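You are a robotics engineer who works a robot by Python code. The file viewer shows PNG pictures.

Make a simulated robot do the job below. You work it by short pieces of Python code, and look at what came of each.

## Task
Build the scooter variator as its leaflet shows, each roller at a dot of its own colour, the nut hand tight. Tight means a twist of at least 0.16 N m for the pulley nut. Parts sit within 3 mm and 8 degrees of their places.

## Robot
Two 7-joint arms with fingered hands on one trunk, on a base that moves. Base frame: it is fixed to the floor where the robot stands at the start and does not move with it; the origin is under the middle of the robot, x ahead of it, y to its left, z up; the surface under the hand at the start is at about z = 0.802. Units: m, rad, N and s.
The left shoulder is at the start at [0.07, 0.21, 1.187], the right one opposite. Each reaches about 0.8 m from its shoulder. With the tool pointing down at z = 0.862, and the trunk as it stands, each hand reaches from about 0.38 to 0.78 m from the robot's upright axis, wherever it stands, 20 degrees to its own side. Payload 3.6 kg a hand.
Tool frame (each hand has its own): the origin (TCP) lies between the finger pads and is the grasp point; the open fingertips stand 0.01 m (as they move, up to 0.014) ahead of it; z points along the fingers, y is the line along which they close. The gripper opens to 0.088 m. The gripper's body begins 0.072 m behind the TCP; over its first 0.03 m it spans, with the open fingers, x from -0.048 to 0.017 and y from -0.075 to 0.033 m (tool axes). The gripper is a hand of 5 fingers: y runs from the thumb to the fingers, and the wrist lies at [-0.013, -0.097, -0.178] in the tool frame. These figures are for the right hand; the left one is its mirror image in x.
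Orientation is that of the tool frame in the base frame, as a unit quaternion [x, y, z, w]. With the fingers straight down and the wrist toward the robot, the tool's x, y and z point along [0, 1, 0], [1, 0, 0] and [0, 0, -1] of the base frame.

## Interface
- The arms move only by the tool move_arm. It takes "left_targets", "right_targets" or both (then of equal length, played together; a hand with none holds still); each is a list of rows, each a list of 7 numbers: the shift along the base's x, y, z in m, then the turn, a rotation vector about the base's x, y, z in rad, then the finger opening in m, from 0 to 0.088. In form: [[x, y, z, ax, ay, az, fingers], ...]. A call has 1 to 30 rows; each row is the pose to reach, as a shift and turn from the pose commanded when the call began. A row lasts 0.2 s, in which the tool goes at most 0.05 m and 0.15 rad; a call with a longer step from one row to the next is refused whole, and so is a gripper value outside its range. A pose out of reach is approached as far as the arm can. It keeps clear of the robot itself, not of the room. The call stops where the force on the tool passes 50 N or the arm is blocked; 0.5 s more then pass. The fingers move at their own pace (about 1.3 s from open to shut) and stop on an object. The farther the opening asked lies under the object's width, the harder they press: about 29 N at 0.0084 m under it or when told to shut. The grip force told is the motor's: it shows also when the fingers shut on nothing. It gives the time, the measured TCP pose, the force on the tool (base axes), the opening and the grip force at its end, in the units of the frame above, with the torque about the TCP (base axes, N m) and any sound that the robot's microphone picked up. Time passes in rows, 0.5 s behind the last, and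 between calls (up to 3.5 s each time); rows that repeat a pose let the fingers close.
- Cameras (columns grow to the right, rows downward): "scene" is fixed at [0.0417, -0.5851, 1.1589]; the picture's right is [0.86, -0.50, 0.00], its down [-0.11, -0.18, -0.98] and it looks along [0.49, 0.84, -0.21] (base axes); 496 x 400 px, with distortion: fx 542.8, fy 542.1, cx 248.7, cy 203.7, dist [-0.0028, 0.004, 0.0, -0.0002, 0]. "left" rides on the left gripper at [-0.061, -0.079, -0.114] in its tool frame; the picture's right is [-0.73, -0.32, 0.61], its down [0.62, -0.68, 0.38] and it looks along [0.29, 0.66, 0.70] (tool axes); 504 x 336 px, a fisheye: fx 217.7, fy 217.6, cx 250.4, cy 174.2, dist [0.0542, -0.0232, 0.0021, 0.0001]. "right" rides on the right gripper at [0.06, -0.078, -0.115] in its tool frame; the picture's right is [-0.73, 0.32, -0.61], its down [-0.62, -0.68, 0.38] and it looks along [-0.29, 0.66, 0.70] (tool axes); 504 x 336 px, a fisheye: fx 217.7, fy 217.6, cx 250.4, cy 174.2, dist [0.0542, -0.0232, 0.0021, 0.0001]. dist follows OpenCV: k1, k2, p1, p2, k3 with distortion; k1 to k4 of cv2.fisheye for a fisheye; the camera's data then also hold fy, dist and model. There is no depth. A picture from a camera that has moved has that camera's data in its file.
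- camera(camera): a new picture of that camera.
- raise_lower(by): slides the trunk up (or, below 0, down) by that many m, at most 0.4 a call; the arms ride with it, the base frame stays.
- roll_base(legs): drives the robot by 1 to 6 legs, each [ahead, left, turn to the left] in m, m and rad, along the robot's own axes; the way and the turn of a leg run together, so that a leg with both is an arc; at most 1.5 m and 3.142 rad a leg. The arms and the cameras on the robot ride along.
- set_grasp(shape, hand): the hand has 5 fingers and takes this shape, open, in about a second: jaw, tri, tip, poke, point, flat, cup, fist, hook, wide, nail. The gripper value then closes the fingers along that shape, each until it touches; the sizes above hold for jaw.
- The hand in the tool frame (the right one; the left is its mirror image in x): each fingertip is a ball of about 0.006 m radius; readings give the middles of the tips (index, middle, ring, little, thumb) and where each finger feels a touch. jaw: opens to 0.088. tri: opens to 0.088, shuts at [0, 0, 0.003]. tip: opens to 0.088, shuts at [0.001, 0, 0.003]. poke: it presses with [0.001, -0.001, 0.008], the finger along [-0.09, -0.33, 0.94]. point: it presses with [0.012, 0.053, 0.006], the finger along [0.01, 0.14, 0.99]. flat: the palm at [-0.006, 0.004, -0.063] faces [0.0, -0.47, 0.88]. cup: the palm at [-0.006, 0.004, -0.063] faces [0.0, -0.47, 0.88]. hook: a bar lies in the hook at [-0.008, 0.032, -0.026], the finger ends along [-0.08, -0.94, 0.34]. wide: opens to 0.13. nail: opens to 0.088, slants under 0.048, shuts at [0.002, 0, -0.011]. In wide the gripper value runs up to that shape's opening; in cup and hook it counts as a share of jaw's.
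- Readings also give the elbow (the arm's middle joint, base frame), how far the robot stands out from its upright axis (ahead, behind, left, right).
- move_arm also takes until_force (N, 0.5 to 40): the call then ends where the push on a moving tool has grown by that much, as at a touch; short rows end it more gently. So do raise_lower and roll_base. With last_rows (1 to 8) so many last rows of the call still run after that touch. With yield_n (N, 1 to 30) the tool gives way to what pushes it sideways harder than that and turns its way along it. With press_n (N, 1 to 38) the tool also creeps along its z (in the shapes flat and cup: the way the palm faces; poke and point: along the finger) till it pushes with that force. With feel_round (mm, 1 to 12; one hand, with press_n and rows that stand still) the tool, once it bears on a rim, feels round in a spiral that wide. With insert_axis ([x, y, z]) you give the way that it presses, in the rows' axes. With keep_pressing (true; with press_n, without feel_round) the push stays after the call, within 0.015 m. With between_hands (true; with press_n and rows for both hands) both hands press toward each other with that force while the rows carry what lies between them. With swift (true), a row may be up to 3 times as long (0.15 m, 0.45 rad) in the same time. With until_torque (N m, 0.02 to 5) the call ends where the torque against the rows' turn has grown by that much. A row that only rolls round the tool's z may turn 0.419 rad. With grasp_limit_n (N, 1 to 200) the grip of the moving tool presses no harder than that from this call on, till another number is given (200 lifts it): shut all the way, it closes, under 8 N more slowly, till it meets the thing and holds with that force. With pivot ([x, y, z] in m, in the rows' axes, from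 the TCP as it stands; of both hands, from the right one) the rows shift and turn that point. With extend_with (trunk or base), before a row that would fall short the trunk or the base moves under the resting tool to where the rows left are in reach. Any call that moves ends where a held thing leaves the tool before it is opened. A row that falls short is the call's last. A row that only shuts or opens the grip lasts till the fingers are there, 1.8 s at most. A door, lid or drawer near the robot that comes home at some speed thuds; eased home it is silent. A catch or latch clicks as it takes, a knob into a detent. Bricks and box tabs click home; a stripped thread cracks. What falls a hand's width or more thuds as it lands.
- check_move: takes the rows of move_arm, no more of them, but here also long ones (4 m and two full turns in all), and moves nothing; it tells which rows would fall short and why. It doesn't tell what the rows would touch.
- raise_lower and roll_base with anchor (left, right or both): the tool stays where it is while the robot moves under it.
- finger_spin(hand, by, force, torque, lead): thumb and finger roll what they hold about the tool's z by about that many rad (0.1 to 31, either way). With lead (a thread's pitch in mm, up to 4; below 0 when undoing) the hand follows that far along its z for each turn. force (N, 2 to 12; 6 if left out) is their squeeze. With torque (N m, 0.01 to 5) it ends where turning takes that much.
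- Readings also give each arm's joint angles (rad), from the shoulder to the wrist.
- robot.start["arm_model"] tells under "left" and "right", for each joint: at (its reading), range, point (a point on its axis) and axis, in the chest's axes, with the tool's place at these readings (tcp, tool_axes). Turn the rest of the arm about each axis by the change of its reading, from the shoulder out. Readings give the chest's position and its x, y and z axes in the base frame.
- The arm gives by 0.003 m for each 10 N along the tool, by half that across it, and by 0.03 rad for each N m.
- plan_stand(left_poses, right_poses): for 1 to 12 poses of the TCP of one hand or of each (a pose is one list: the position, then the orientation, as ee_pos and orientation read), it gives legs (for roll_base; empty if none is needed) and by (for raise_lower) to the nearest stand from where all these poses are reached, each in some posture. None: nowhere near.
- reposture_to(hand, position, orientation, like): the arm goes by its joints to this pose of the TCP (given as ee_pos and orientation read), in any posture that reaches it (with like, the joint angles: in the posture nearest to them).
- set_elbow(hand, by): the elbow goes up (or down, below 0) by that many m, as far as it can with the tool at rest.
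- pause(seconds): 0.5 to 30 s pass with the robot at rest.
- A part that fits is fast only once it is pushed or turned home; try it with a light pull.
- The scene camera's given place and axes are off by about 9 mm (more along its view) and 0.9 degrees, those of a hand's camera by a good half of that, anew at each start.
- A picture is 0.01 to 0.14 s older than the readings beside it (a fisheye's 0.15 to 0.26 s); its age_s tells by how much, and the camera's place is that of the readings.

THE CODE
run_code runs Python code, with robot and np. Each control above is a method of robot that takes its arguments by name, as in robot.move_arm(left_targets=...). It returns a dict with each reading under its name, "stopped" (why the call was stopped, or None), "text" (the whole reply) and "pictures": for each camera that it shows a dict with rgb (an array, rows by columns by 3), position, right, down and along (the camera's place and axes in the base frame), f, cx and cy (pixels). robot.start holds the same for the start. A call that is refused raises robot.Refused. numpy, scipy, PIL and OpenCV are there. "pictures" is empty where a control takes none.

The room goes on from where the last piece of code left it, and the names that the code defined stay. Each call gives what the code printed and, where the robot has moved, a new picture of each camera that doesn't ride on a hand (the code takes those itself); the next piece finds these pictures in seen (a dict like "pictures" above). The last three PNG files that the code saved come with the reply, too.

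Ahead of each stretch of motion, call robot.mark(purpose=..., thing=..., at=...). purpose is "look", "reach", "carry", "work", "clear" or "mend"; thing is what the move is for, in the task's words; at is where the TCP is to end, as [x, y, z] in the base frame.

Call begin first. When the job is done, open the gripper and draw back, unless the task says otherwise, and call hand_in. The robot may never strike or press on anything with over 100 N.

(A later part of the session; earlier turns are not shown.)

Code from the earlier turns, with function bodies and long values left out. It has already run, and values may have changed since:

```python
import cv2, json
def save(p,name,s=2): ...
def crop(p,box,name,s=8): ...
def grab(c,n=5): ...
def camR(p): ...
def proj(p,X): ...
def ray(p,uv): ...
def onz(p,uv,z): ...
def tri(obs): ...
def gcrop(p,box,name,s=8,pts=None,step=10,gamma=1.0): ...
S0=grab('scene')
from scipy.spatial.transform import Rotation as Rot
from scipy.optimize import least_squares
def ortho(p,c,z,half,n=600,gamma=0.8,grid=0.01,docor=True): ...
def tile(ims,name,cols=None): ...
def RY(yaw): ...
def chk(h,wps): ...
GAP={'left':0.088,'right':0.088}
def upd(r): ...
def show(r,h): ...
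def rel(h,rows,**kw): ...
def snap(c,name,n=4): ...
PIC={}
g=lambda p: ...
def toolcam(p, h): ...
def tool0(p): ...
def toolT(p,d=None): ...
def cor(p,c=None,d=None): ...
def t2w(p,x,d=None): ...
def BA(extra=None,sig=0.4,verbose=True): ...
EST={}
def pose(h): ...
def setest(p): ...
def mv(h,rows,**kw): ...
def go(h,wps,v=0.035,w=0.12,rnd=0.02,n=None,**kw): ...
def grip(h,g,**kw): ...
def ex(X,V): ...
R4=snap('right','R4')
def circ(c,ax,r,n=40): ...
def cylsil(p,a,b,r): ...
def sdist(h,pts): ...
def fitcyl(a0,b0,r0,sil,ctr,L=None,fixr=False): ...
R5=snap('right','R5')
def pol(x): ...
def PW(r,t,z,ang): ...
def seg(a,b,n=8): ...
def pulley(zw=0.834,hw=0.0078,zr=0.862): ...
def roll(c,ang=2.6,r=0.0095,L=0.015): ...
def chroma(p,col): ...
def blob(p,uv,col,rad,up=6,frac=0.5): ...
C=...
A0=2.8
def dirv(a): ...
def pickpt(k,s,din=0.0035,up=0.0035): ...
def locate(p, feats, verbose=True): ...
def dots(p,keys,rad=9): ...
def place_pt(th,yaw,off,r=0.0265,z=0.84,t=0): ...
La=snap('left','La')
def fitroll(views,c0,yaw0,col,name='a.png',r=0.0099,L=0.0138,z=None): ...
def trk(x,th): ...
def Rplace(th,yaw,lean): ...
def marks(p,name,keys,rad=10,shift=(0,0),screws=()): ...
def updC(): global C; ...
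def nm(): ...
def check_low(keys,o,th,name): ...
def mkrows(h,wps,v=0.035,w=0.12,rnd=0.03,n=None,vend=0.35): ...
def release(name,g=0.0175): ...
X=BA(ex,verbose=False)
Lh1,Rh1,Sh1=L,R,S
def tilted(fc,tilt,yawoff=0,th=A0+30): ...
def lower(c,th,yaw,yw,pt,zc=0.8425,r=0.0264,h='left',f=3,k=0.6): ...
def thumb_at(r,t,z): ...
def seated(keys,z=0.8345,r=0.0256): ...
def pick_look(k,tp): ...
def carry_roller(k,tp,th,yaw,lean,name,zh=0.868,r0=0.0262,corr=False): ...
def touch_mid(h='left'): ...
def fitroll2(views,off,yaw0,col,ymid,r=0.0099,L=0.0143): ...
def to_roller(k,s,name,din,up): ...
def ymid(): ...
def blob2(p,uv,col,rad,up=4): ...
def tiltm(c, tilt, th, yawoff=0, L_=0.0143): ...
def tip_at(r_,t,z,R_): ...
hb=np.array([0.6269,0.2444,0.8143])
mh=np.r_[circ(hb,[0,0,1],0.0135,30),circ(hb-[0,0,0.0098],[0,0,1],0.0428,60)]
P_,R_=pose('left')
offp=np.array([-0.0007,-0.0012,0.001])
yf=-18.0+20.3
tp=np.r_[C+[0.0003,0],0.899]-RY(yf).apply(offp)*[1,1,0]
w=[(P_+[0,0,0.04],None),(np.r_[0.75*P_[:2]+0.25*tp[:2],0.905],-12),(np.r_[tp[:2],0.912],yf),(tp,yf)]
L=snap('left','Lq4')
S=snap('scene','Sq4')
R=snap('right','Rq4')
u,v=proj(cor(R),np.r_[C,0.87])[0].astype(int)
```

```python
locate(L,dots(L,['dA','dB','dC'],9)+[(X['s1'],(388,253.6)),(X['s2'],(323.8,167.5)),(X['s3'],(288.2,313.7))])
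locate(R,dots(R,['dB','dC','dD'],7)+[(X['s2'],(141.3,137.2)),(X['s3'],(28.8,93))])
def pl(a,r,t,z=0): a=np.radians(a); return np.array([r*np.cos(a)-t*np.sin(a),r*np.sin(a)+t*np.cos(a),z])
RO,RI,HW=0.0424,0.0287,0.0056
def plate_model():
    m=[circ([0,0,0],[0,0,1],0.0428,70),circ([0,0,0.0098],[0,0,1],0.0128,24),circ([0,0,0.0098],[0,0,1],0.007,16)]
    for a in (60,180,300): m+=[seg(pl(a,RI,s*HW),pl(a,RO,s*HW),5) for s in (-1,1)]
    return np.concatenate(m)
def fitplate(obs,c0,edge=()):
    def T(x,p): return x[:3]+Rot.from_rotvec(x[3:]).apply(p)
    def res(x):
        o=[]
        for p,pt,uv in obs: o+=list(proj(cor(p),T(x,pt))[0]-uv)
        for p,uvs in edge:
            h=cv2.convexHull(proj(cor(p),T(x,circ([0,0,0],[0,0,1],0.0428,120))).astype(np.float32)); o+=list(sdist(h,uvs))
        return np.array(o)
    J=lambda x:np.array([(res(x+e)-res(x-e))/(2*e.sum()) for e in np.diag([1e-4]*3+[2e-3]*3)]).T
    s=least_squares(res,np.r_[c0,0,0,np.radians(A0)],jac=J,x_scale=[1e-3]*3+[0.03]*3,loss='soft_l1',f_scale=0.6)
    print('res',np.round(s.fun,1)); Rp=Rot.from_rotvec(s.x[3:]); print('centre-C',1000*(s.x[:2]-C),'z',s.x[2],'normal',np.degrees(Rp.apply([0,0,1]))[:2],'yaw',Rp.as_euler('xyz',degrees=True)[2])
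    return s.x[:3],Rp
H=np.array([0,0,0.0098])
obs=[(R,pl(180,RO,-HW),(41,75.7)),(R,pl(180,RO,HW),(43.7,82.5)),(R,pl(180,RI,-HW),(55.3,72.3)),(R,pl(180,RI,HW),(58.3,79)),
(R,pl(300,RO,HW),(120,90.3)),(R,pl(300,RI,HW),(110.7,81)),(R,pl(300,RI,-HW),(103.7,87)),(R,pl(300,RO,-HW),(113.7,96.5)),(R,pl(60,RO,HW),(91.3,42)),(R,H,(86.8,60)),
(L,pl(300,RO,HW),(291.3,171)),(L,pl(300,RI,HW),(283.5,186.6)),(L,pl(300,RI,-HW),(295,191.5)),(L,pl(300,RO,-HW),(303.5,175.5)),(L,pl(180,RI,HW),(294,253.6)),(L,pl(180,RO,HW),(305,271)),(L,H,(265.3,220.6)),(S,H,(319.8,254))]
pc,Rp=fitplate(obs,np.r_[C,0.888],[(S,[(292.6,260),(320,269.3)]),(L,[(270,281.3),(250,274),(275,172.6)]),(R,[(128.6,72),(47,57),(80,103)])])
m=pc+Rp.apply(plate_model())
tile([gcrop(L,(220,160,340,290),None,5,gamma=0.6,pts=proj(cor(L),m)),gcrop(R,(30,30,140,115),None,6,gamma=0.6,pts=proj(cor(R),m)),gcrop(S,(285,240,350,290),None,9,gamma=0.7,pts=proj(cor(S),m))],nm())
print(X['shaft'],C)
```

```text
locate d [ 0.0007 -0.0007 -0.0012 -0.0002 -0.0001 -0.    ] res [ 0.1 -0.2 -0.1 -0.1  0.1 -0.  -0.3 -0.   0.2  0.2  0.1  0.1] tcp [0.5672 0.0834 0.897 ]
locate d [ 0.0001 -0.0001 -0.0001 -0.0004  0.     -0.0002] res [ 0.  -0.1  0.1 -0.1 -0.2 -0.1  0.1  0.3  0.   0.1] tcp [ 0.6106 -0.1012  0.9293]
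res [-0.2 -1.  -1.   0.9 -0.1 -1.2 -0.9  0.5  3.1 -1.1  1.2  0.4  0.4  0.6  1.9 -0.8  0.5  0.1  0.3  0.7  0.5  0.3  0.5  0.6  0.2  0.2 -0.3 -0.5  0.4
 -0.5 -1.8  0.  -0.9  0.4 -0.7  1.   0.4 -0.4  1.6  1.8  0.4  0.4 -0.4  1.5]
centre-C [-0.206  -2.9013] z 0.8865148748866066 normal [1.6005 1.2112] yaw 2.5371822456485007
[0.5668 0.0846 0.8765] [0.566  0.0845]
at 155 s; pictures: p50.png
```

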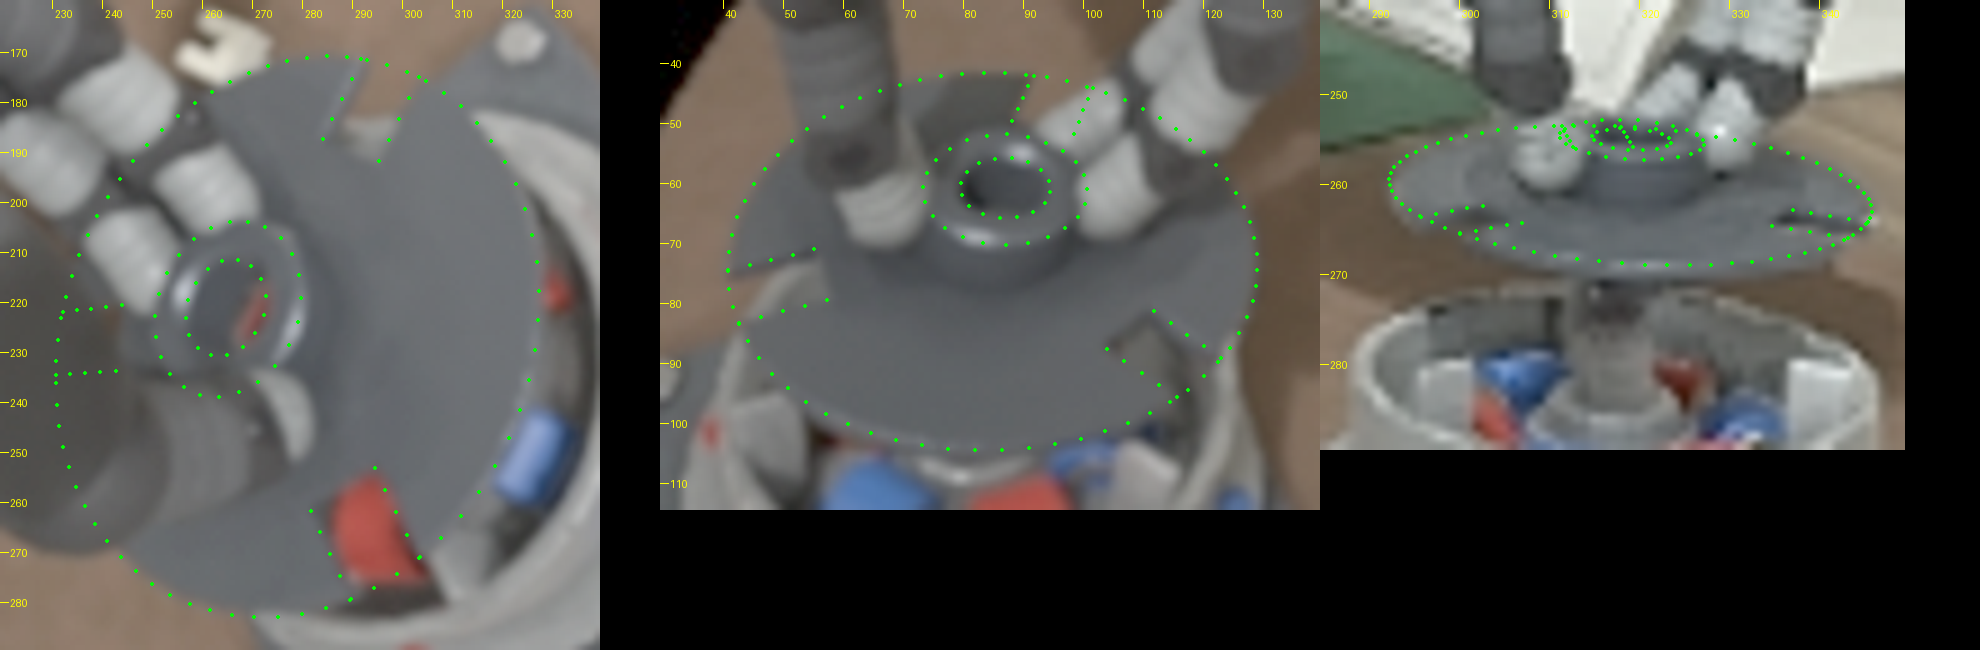

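```python
setest(L); P_,R_=pose('left')
Rt=Rot.from_euler('z',A0+0.1,degrees=True)*Rp.inv(); rv=Rt.as_rotvec()*np.array([0.85,0.85,1]); Rc=Rot.from_rotvec(rv)
o=Rc.apply(pc-P_); Ct=C+[0.0003,0.0]
zs=[0.8860,0.8845,0.8825,0.8795,0.876,0.872,0.868,0.8655,0.8652]
rows=[list(np.r_[Ct,z]-o-P_)+list(rv)+[0] for z in zs]
r=mv('left',rows,until_force=3.5)
L=snap('left','Lq5');S=snap('scene','Sq5');R=snap('right','Rq5')
tile([gcrop(L,(220,150,370,310),None,4,gamma=0.6),gcrop(R,(25,35,150,150),None,5,gamma=0.6),gcrop(S,(280,245,360,315),None,8,gamma=0.7)],nm())
```

```text
left t 157.2 stop None pos [0.5676 0.0866 0.876 ] yaw 2.9 z [ 0.0207  0.0189 -0.9996] F [0.0, 0.2, -1.7] T [-0.03, 0.02, -0.02] gap 0.0179 grip 9.9
    left_fingertips: [[-0.0072, 0.014, 0.0034], [0.0073, 0.0117, 0.0032], [0.0214, -0.0042, -0.0547], [0.0314, -0.0055, -0.0591], [-0.0002, -0.0175, 0.0012]]
    left_touch: [[-0.0062, 0.0102, 0.0027], [0.0041, 0.0089, 0.0028], -, -, [-0.0009, -0.0131, 0.0019]]
    left joints allow a turn about the tool's z of: [0.873, -1.571]
at 157 s; pictures: scene, p51.png
```

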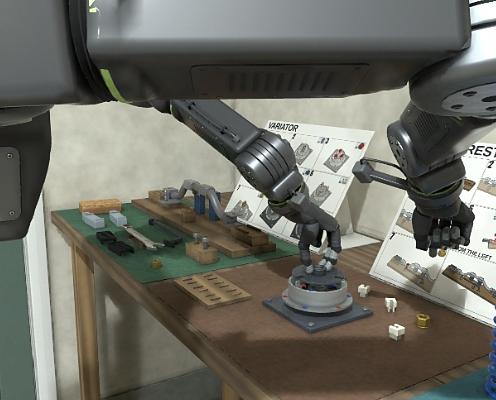

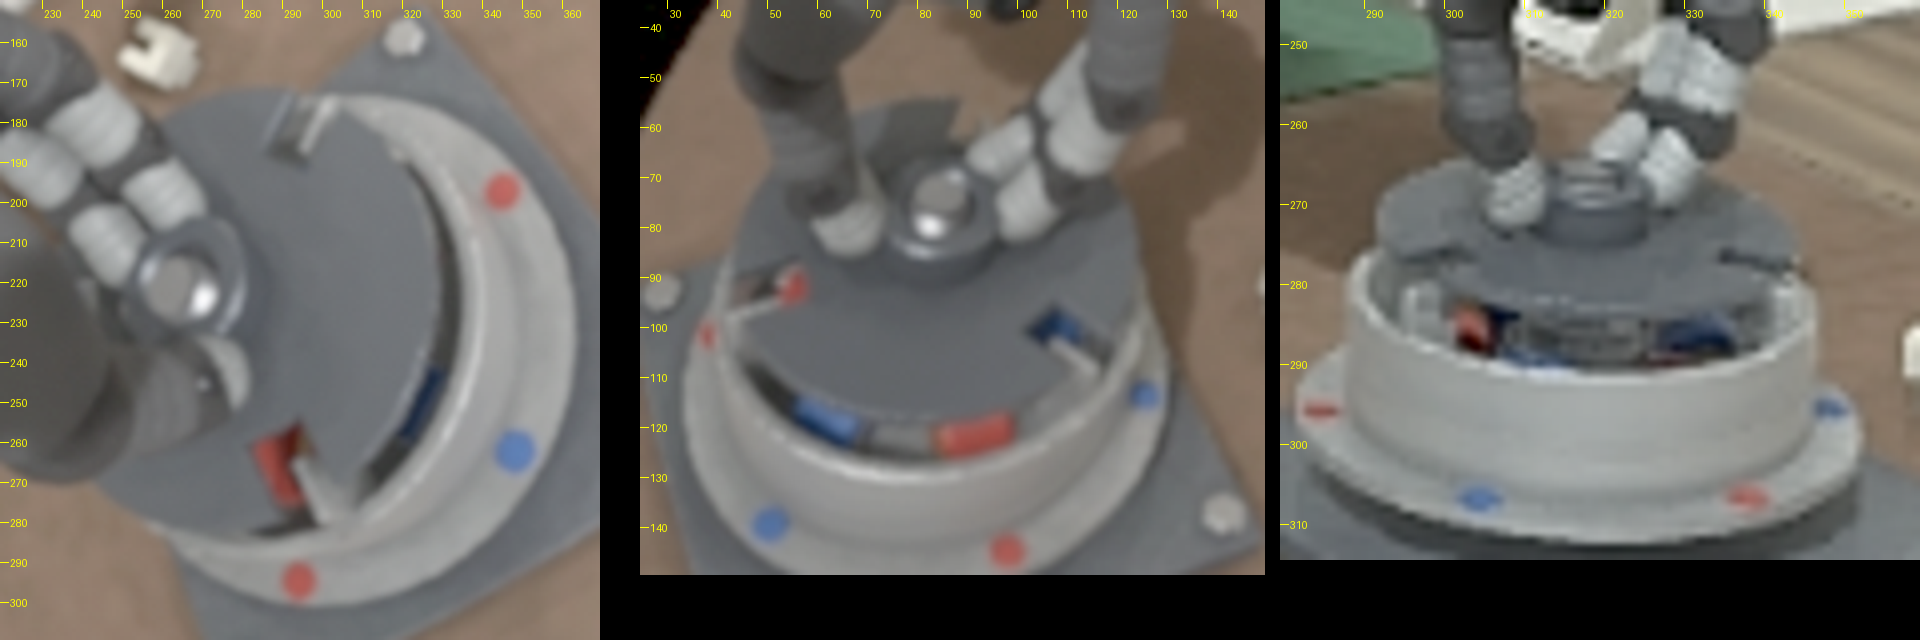

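```python
rows=[[0,0,z,0,0,0,0] for z in [-0.002,-0.005,-0.008,-0.011,-0.0135,-0.0155,-0.017,-0.0185,-0.020,-0.0215]]
r=mv('left',rows,until_force=4.5)
L=snap('left','Lq6');S=snap('scene','Sq6');R=snap('right','Rq6')
locate(L,dots(L,['dA','dB','dC'],10)); locate(R,dots(R,['dB','dC','dD'],7)+[(X['s2'],(141.3,137.2)),(X['s3'],(28.8,93))])
zt=0.8487
m=np.r_[C+[0.0002,0],zt]+Rot.from_euler('z',A0,degrees=True).apply(plate_model())
tile([gcrop(L,(220,150,370,310),None,4,gamma=0.6,pts=proj(cor(L),m)),gcrop(R,(25,35,150,150),None,5,gamma=0.6,pts=proj(cor(R),m)),gcrop(S,(280,245,360,315),None,8,gamma=0.7,pts=proj(cor(S),m))],nm())
tile([ortho(L,C,zt,0.05,800,gamma=0.6),ortho(R,C,zt,0.05,800,gamma=0.6)],nm())
```

```text
left t 159.6 stop stopped in row 10 (left hand): the force on the tool changed by as much as was asked; the commanded pose now lies on the row's line, as far along as the tool got pos [0.5661 0.0849 0.8609] yaw 2.9 z [ 0.0207  0.0189 -0.9996] F [1.0, 1.3, 0.3] T [0.0, 0.04, 0.03] gap 0.0169 grip 9.9
    left_fingertips: [[-0.0073, 0.0128, 0.0029], [0.0082, 0.011, 0.0031], [0.0214, -0.0042, -0.0547], [0.0314, -0.0055, -0.0591], [-0.0004, -0.0184, 0.0035]]
    left_touch: [[-0.0072, 0.0097, 0.0031], [0.005, 0.0083, 0.0035], -, -, [-0.0009, -0.0142, 0.0033]]
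    left joints allow a turn about the tool's z of: [0.873, -1.571]
    stopped in row 10 (left hand): the force on the tool changed by as much as was asked; the commanded pose now lies on the row's line, as far along as the tool got
locate d [ 0.      0.0008 -0.0007  0.0001 -0.0001 -0.0003] res [ 0.2 -0.2 -0.2  0.1 -0.   0.2] tcp [0.5676 0.0861 0.8602]
locate d [ 0.0001 -0.0003 -0.0002 -0.0004  0.0001 -0.0003] res [ 0.1 -0.1  0.1 -0.1 -0.3  0.   0.2  0.3  0.  -0. ] tcp [ 0.6106 -0.1011  0.9291]
at 160 s; pictures: scene, p52.png, p53.png
```

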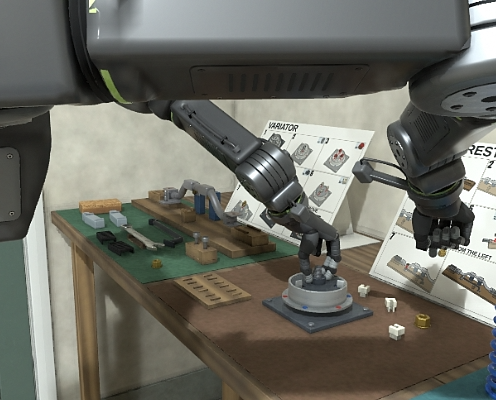

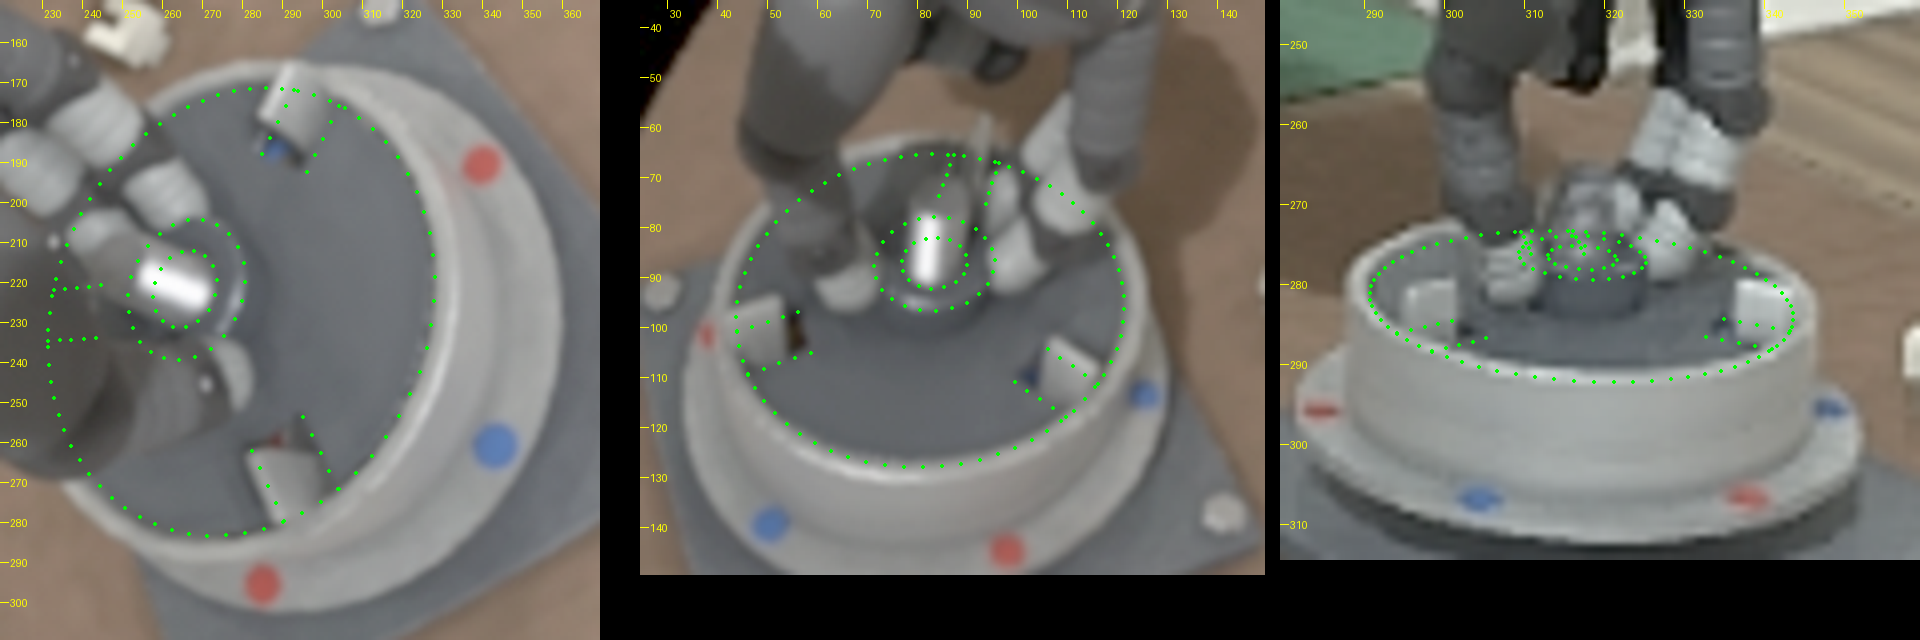

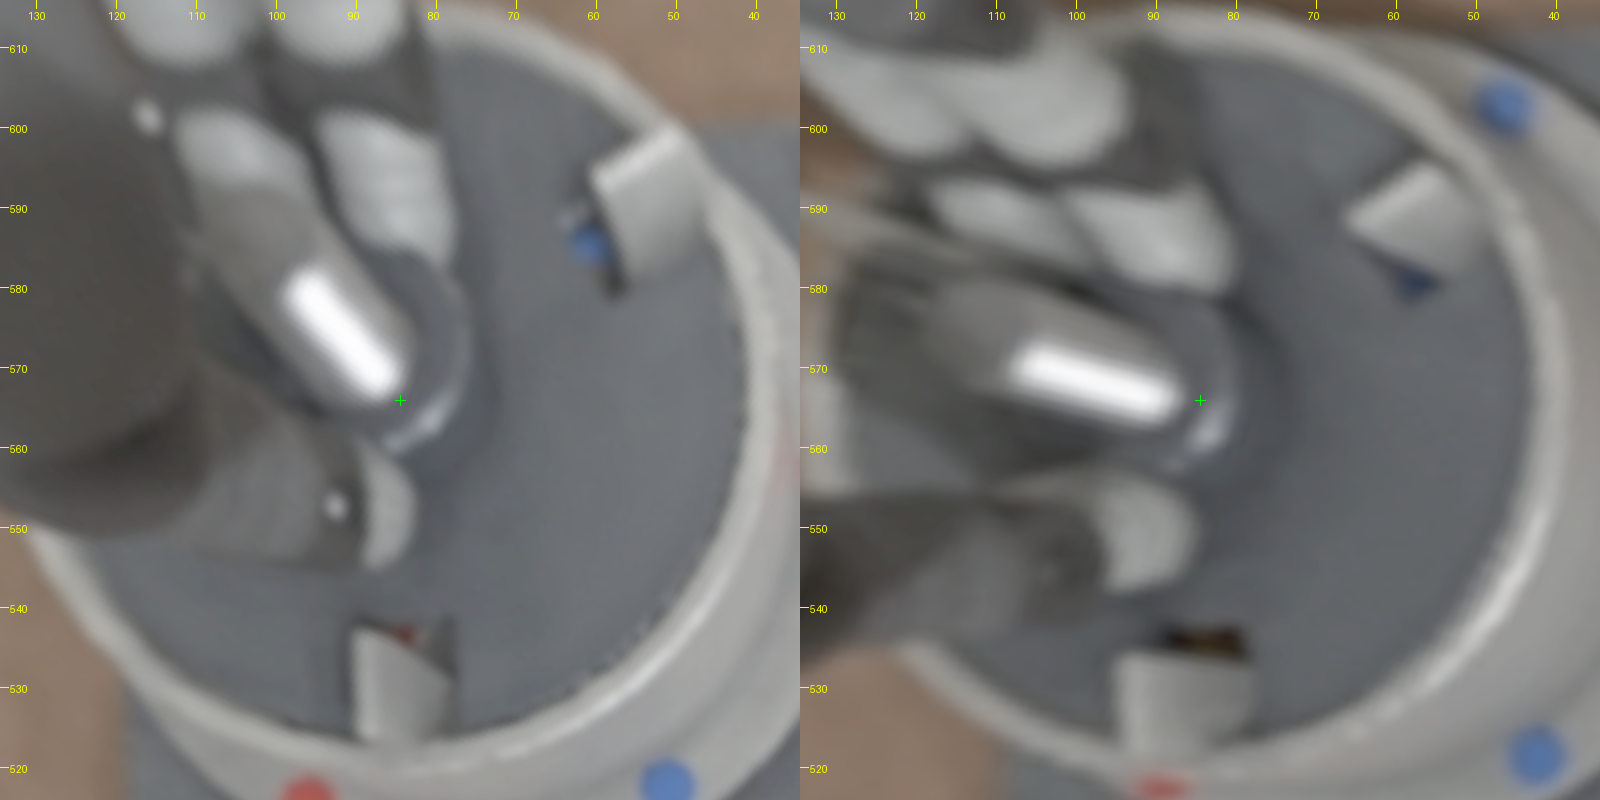

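```python
Lq6,Rq6=L,R
SL={'A':np.array([0.677,0.091]),'B':np.array([0.674,0.024]),'C':np.array([0.607,-0.055])}
zs_=0.820
tile([ortho(p,SL[k],zs_,0.022,440,gamma=1.3,grid=0.005) for k,ps in [('A',[PIC['Lm'],PIC['Lh_b3'],R4,Rq6]),('B',[PIC['Lm'],PIC['Lh_b3'],La,Rq6]),('C',[Lh1,R4,R5,Rq6])] for p in ps],nm(),4)
gcrop(S0,(352,278,440,346),nm(),16,gamma=1.6,step=5)
```

```text
at 160 s; pictures: p54.png, p55.png
```

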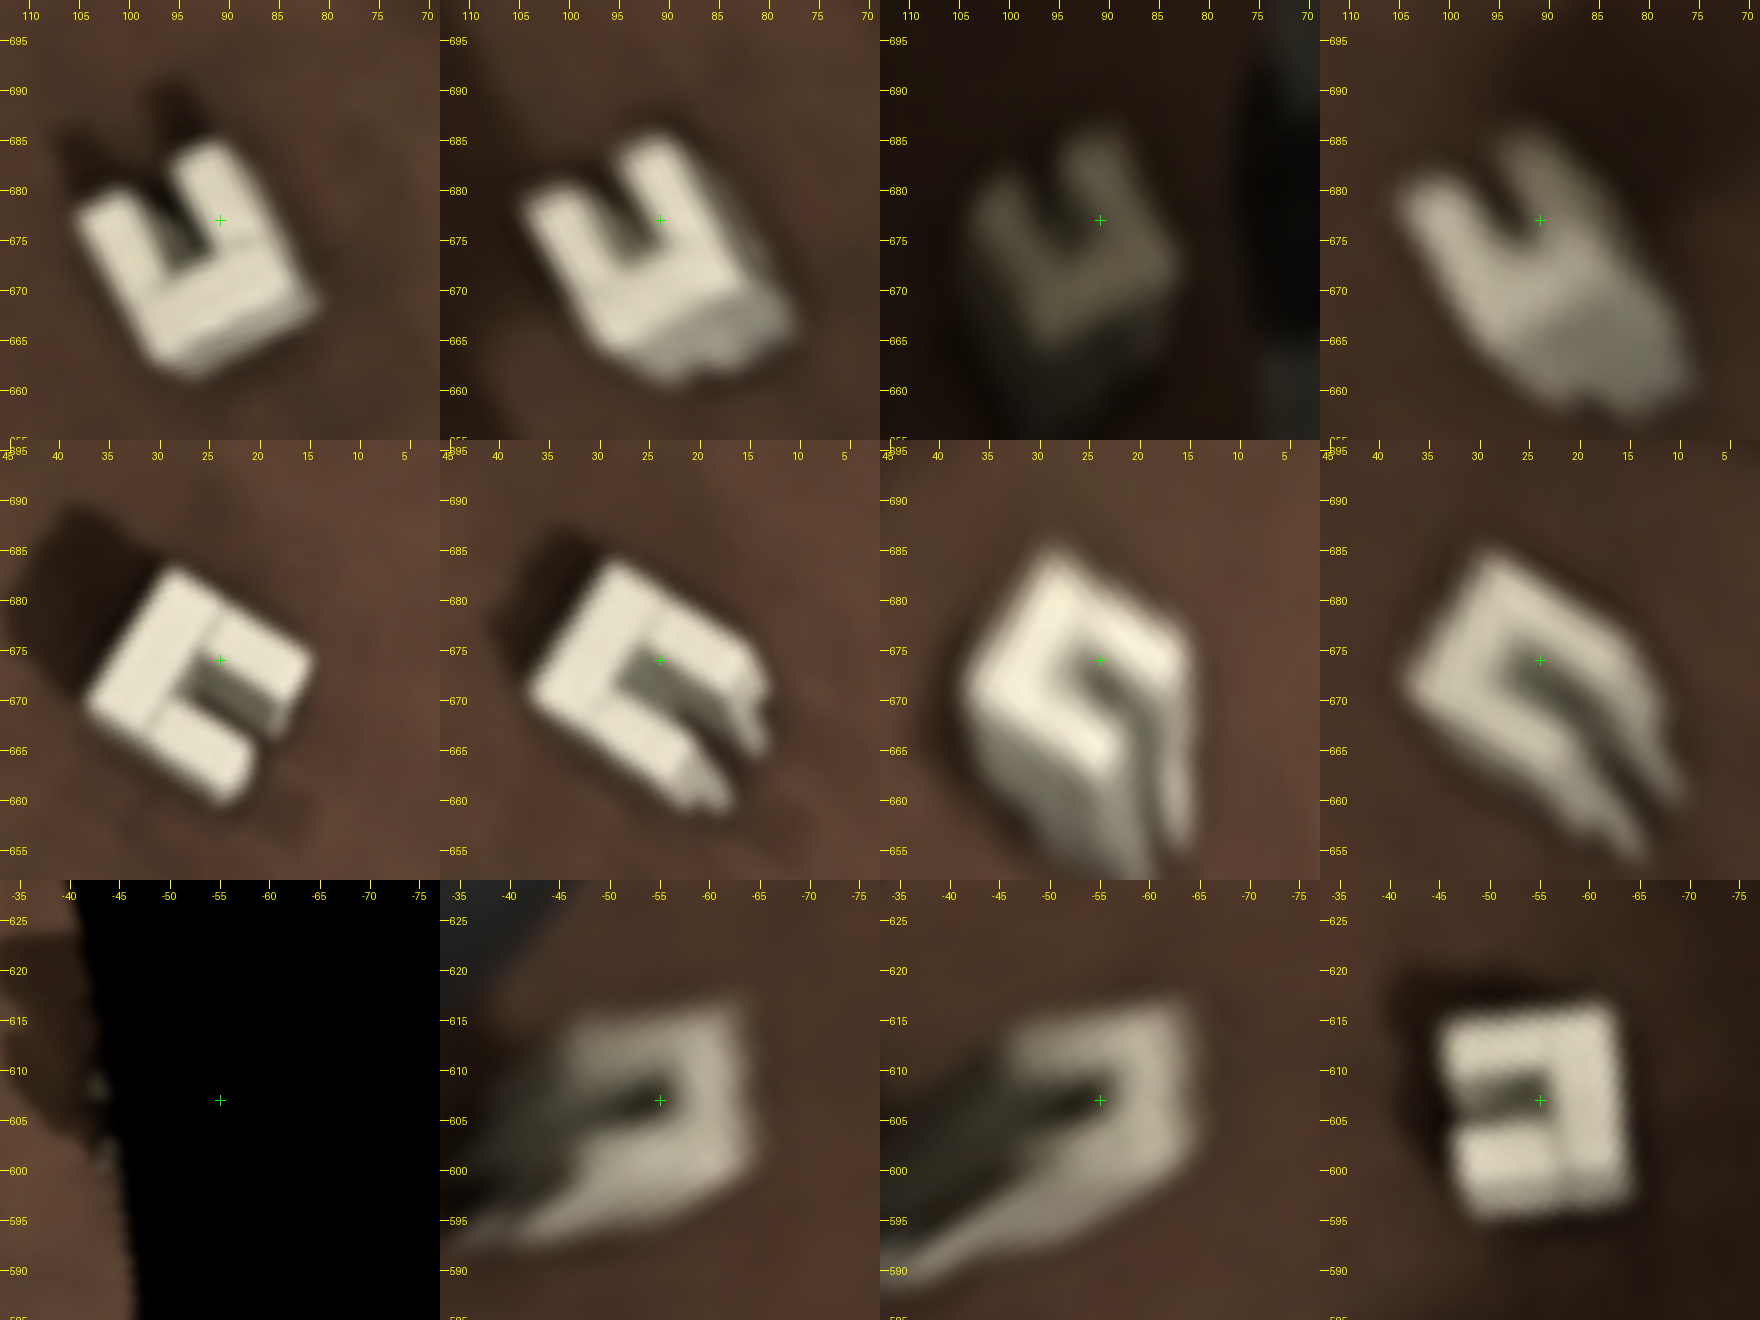

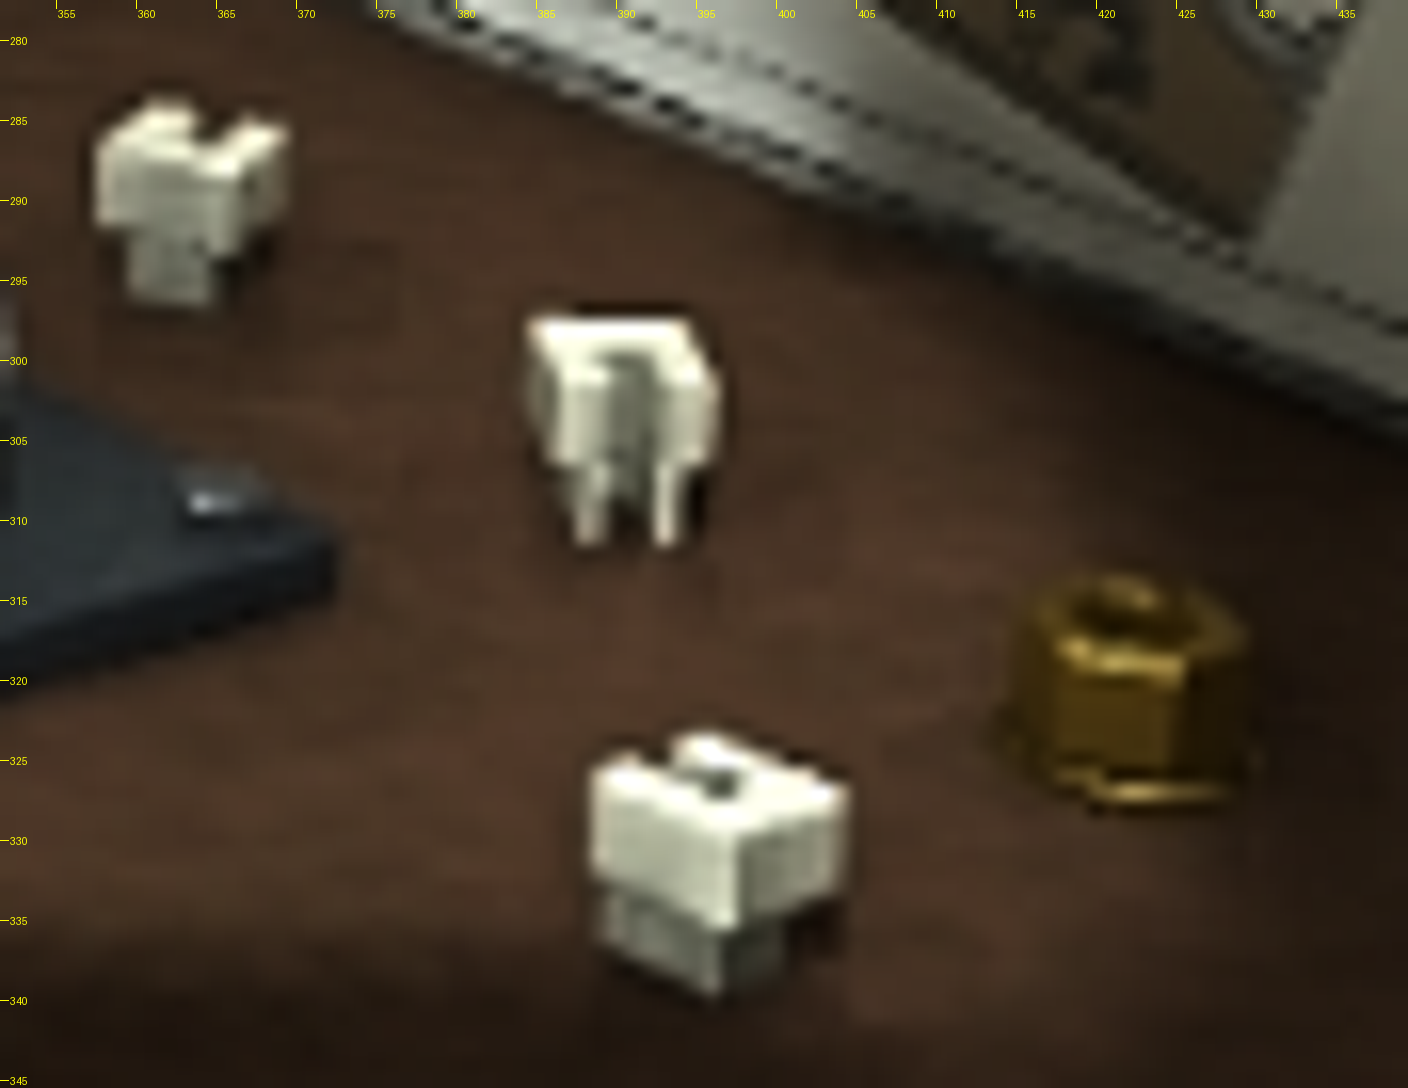

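```python
# slide frame: x toward the opening, origin at the middle of the head's top
DIM=dict(W=0.016,Lh=0.016,Hh=0.010,Hf=0.008,Wf=0.010,Bf=-0.005,Ws=0.005,Bs=-0.002)
def boxes(D):
    B=[]
    def bx(x0,x1,y0,y1,z0,z1): B.append(np.array([[x,y,z] for x in (x0,x1) for y in (y0,y1) for z in (z0,z1)]))
    h=D['Lh']/2; zb=-D['Hh']; zf=zb-D['Hf']
    bx(-h,D['Bs'],-D['W']/2,D['W']/2,zb,0); bx(D['Bf'],D['Bs'],-D['Wf']/2,D['Wf']/2,zf,zb)
    for s in (-1,1):
        bx(D['Bs'],h,s*D['Ws']/2,s*D['W']/2,zb,0); bx(D['Bs'],h,s*D['Ws']/2,s*D['Wf']/2,zf,zb)
    return B
def slide_pts(c,R_,D=None,n=6):
    D=D or DIM; h=D['Lh']/2; w=D['W']/2; s=D['Ws']/2; zb=-D['Hh']; zf=zb-D['Hf']; wf=D['Wf']/2
    top=[(-h,-w),(h,-w),(h,-s),(D['Bs'],-s),(D['Bs'],s),(h,s),(h,w),(-h,w)]
    ft=[(D['Bf'],-wf),(h,-wf),(h,-s),(D['Bs'],-s),(D['Bs'],s),(h,s),(h,wf),(D['Bf'],wf)]
    m=[seg(np.r_[top[i],0],np.r_[top[(i+1)%8],0],n) for i in range(8)]
    m+=[np.array([np.r_[t,zb] for t in [top[0],top[1],top[6],top[7]]])]+[seg(np.r_[ft[i],zf],np.r_[ft[(i+1)%8],zf],3) for i in range(8)]
    return c+R_.apply(np.concatenate(m))
def silr(q,c,R_,D,box,up=6):
    im=np.zeros(((box[3]-box[1])*up,(box[2]-box[0])*up),np.uint8)
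    for b in boxes(D):
        uv=(proj(q,c+R_.apply(b))-box[:2]+0.5)*up-0.5
        cv2.fillConvexPoly(im,np.round(cv2.convexHull(uv.astype(np.float32))*16).astype(np.int32),255,cv2.LINE_AA,4)
    return cv2.resize(im.astype(np.float32)/255,None,fx=1/up,fy=1/up,interpolation=cv2.INTER_AREA)
def whiteness(p,box):
    a=p['rgb'][box[1]:box[3],box[0]:box[2]].astype(np.float32); c=(a[...,1]+4)/(a[...,0]+4); g=a[...,1]
    bg=np.median(c); return np.clip((c-bg)/(0.96-bg),0,1),g
SLP={'A':[0.6742,0.0937,27],'B':[0.6722,0.0265,-122],'C':[0.6065,-0.0545,96.5]}
ZT=0.820
def RZ(a): return Rot.from_euler('z',a,degrees=True)
ims=[]
for k,ps in [('A',[PIC['Lm'],PIC['Lh_b3'],Rq6,S0]),('B',[PIC['Lm'],La,Rq6,S0]),('C',[Rq6,R5,PIC['Lh_b1'],S0])]:
    c=np.r_[SLP[k][:2],ZT]
    for p in ps:
        q=cor(p); u,v=proj(q,c-[0,0,0.008])[0].round().astype(int); hw=int(0.019/np.linalg.norm(c-q['position'])*q['f'])+2
        ims.append(gcrop(p,(u-hw,v-hw,u+hw,v+hw),None,440//(2*hw),pts=proj(q,slide_pts(c,RZ(SLP[k][2]))),gamma=1.1))
tile(ims,nm(),4)
for h,p,y in [('left',[0.674,0.094,0.82],-63),('left',PW(0.033,0,0.86,62.8),-27.2),('right',[0.672,0.0265,0.82],-32),('right',PW(0.033,0,0.86,-57.2),32.8),('right',[0.6065,-0.0545,0.82],6.5),('right',PW(0.033,0,0.86,182.8),92.8),('left',[0.672,0.0265,0.82],-32),('left',PW(0.033,0,0.86,182.8),-87.2)]:
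    print(h,np.round(p,3),y,chk(h,[(np.array(p)+[0,0,0.06],y),(p,y)]).split('\n')[0])
```

```text
left [0.674 0.094 0.82 ] -63 left hand would fall short: row 2 (row 2: the arm is stretched; short by 0.004 m and 0.0 rad; the last pose is in reach with the trunk moved by -0.05 m; with extend_with the robot looks for a place from which the rows are in reach)
left [0.581 0.114 0.86 ] -27.2 every row is in reach
right [0.672 0.026 0.82 ] -32 right hand would fall short: row 2 (row 2: the arm is stretched; short by 0.038 m and 0.0 rad; the last pose is in reach with the trunk moved by -0.05 m; with extend_with the robot looks for a place from which the rows are in reach)
right [0.584 0.057 0.86 ] 32.8 right hand would fall short: row 1, 2 (row 1: the arm would meet the other arm; short by 0.019 m and 0.017 rad; the last pose is in reach with the trunk moved by -0.1 m; with extend_with the robot looks for a place from which the rows are in reach)
right [ 0.606 -0.054  0.82 ] 6.5 every row is in reach
right [0.533 0.083 0.86 ] 92.8 right hand would fall short: row 1 (row 1: the arm would meet the other arm; short by 0.007 m and 0.035 rad; another posture of the arm reaches the last pose; with extend_with the robot looks for a place from which the rows are in reach)
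left [0.672 0.026 0.82 ] -32 every row is in reach
left [0.533 0.083 0.86 ] -87.2 every row is in reach
at 160 s; pictures: scene, p56.png
```

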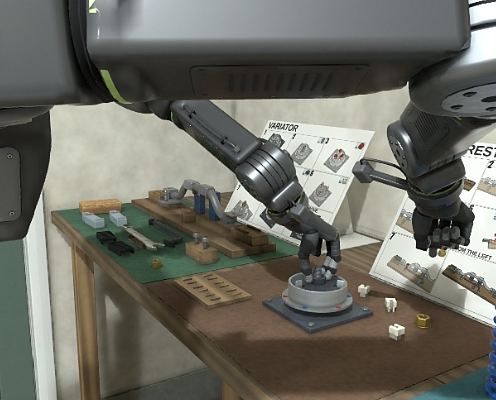

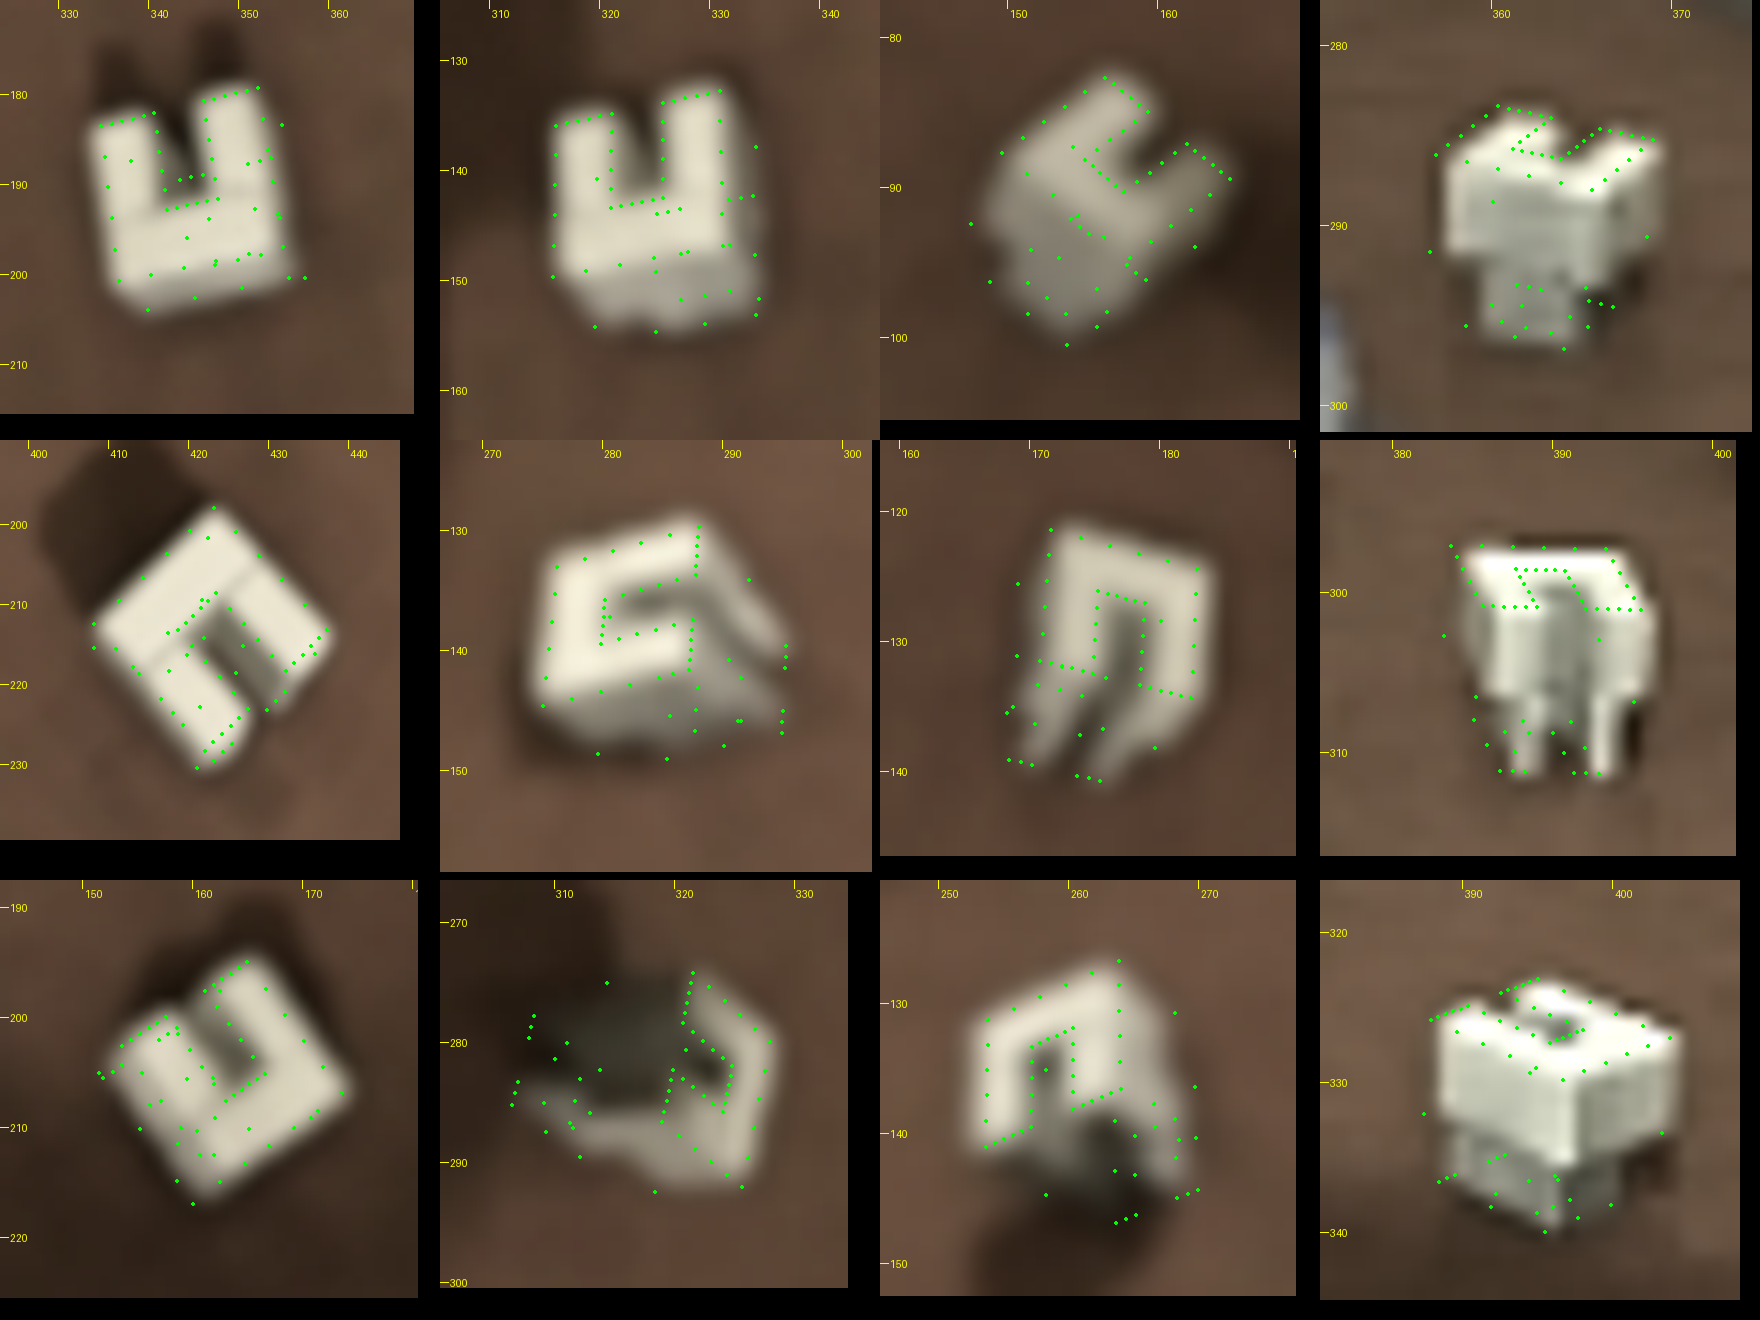

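```python
DIM.update(Hh=0.0096,Hf=0.0076,Wf=0.0096,Ws=0.0047,Bs=-0.0016); ZT=0.8195
setest(Lq6); P_,R_=pose('left')
robot.mark(purpose='clear',thing='ramp plate',at=list(P_+[0,0,0.045]))
r=grip('left',0.036)
ya=SLP['A'][2]-90; pa=np.r_[SLP['A'][:2],ZT]-0.0012*dirv(SLP['A'][2])
robot.mark(purpose='reach',thing='slide piece',at=[pa[0],pa[1],0.8195])
r=go('left',[(P_+[0,0,0.042],None,0.036),([0.59,0.088,0.915],-10,0.05),([pa[0],pa[1],0.905],ya,0.088)],v=0.025,w=0.125,rnd=0.014)
r=upd(robot.set_grasp(shape='tip',hand='left')); GAP['left']=0.088
r=upd(robot.raise_lower(by=-0.05,anchor='right')); EST.clear(); show(r,'left'); show(r,'right'); print(r['chest position'])
L=snap('left','LsA');S=snap('scene','SsA');R=snap('right','RsA')
save(L,nm(),2); gcrop(R,(20,30,210,230),nm(),6,gamma=0.7)
```

```text
meas-cmd mm [-0.9 -0.   1. ] rot [0.0002 0.0007 0.0023]
left t 161.2 stop None pos [0.5674 0.0861 0.8605] yaw 2.8 z [ 0.0212  0.0187 -0.9996] F [0.7, 0.0, 0.0] T [-0.03, 0.02, 0.02] gap 0.0356 grip 0.1
    left_mean force: [0.12, 0.55, 0.23]
    left_fingertips: [[-0.0083, 0.0239, 0.0027], [0.0074, 0.0236, 0.0033], [0.0206, -0.0047, -0.0484], [0.0316, -0.0053, -0.0537], [-0.0005, -0.0263, 0.0032]]
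    right_mean force: [-0.01, -0.04, -0.13]
    left joints allow a turn about the tool's z of: [0.873, -1.571]
   meas-cmd mm [ 1.3  0.4 -0.6] rot [-0.0029  0.0034 -0.0007]
left t 164.9 stop None pos [0.6735 0.0933 0.9048] yaw -63.0 z [-0.001  -0.0009 -1.    ] F [-0.9, 0.5, -0.3] T [-0.01, -0.01, 0.03] gap 0.0817 grip 0.1
    left_fingertips: [[-0.008, 0.049, 0.0038], [0.0084, 0.0505, 0.0034], [0.0211, -0.0046, -0.0475], [0.0312, -0.0062, -0.0515], [0.0002, -0.0505, 0.0002]]
    left joints allow a turn about the tool's z of: [0.175, -0.524]
left t 167.4 stop None pos [0.6735 0.0936 0.8559] yaw -62.9 z [-0.0054 -0.0033 -1.    ] F [0.0, 0.3, -0.1] T [-0.03, 0.02, 0.01] gap 0.0821 grip 0.1
    left_fingertips: [[-0.001, 0.0494, 0.0023], [0.0072, -0.0026, -0.0388], [0.0211, -0.0046, -0.0475], [0.0312, -0.0062, -0.0515], [0.0002, -0.0505, 0.0002]]
right t 167.4 stop None pos [ 0.6101 -0.1001  0.929 ] yaw 24.9 z [ 0.0043  0.0067 -1.    ] F [0.2, -0.8, 0.0] T [0.0, 0.04, 0.02] gap 0.0805 grip 0.0
    right_fingertips: [[0.0119, 0.0519, 0.0001], [-0.0088, -0.0063, -0.048], [-0.0213, -0.0072, -0.0528], [-0.0319, -0.0084, -0.0561], [0.0148, 0.0264, -0.0236]]
[0.0037, -0.0, 1.1403]
at 167 s; pictures: scene, p57.png, p58.png
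```

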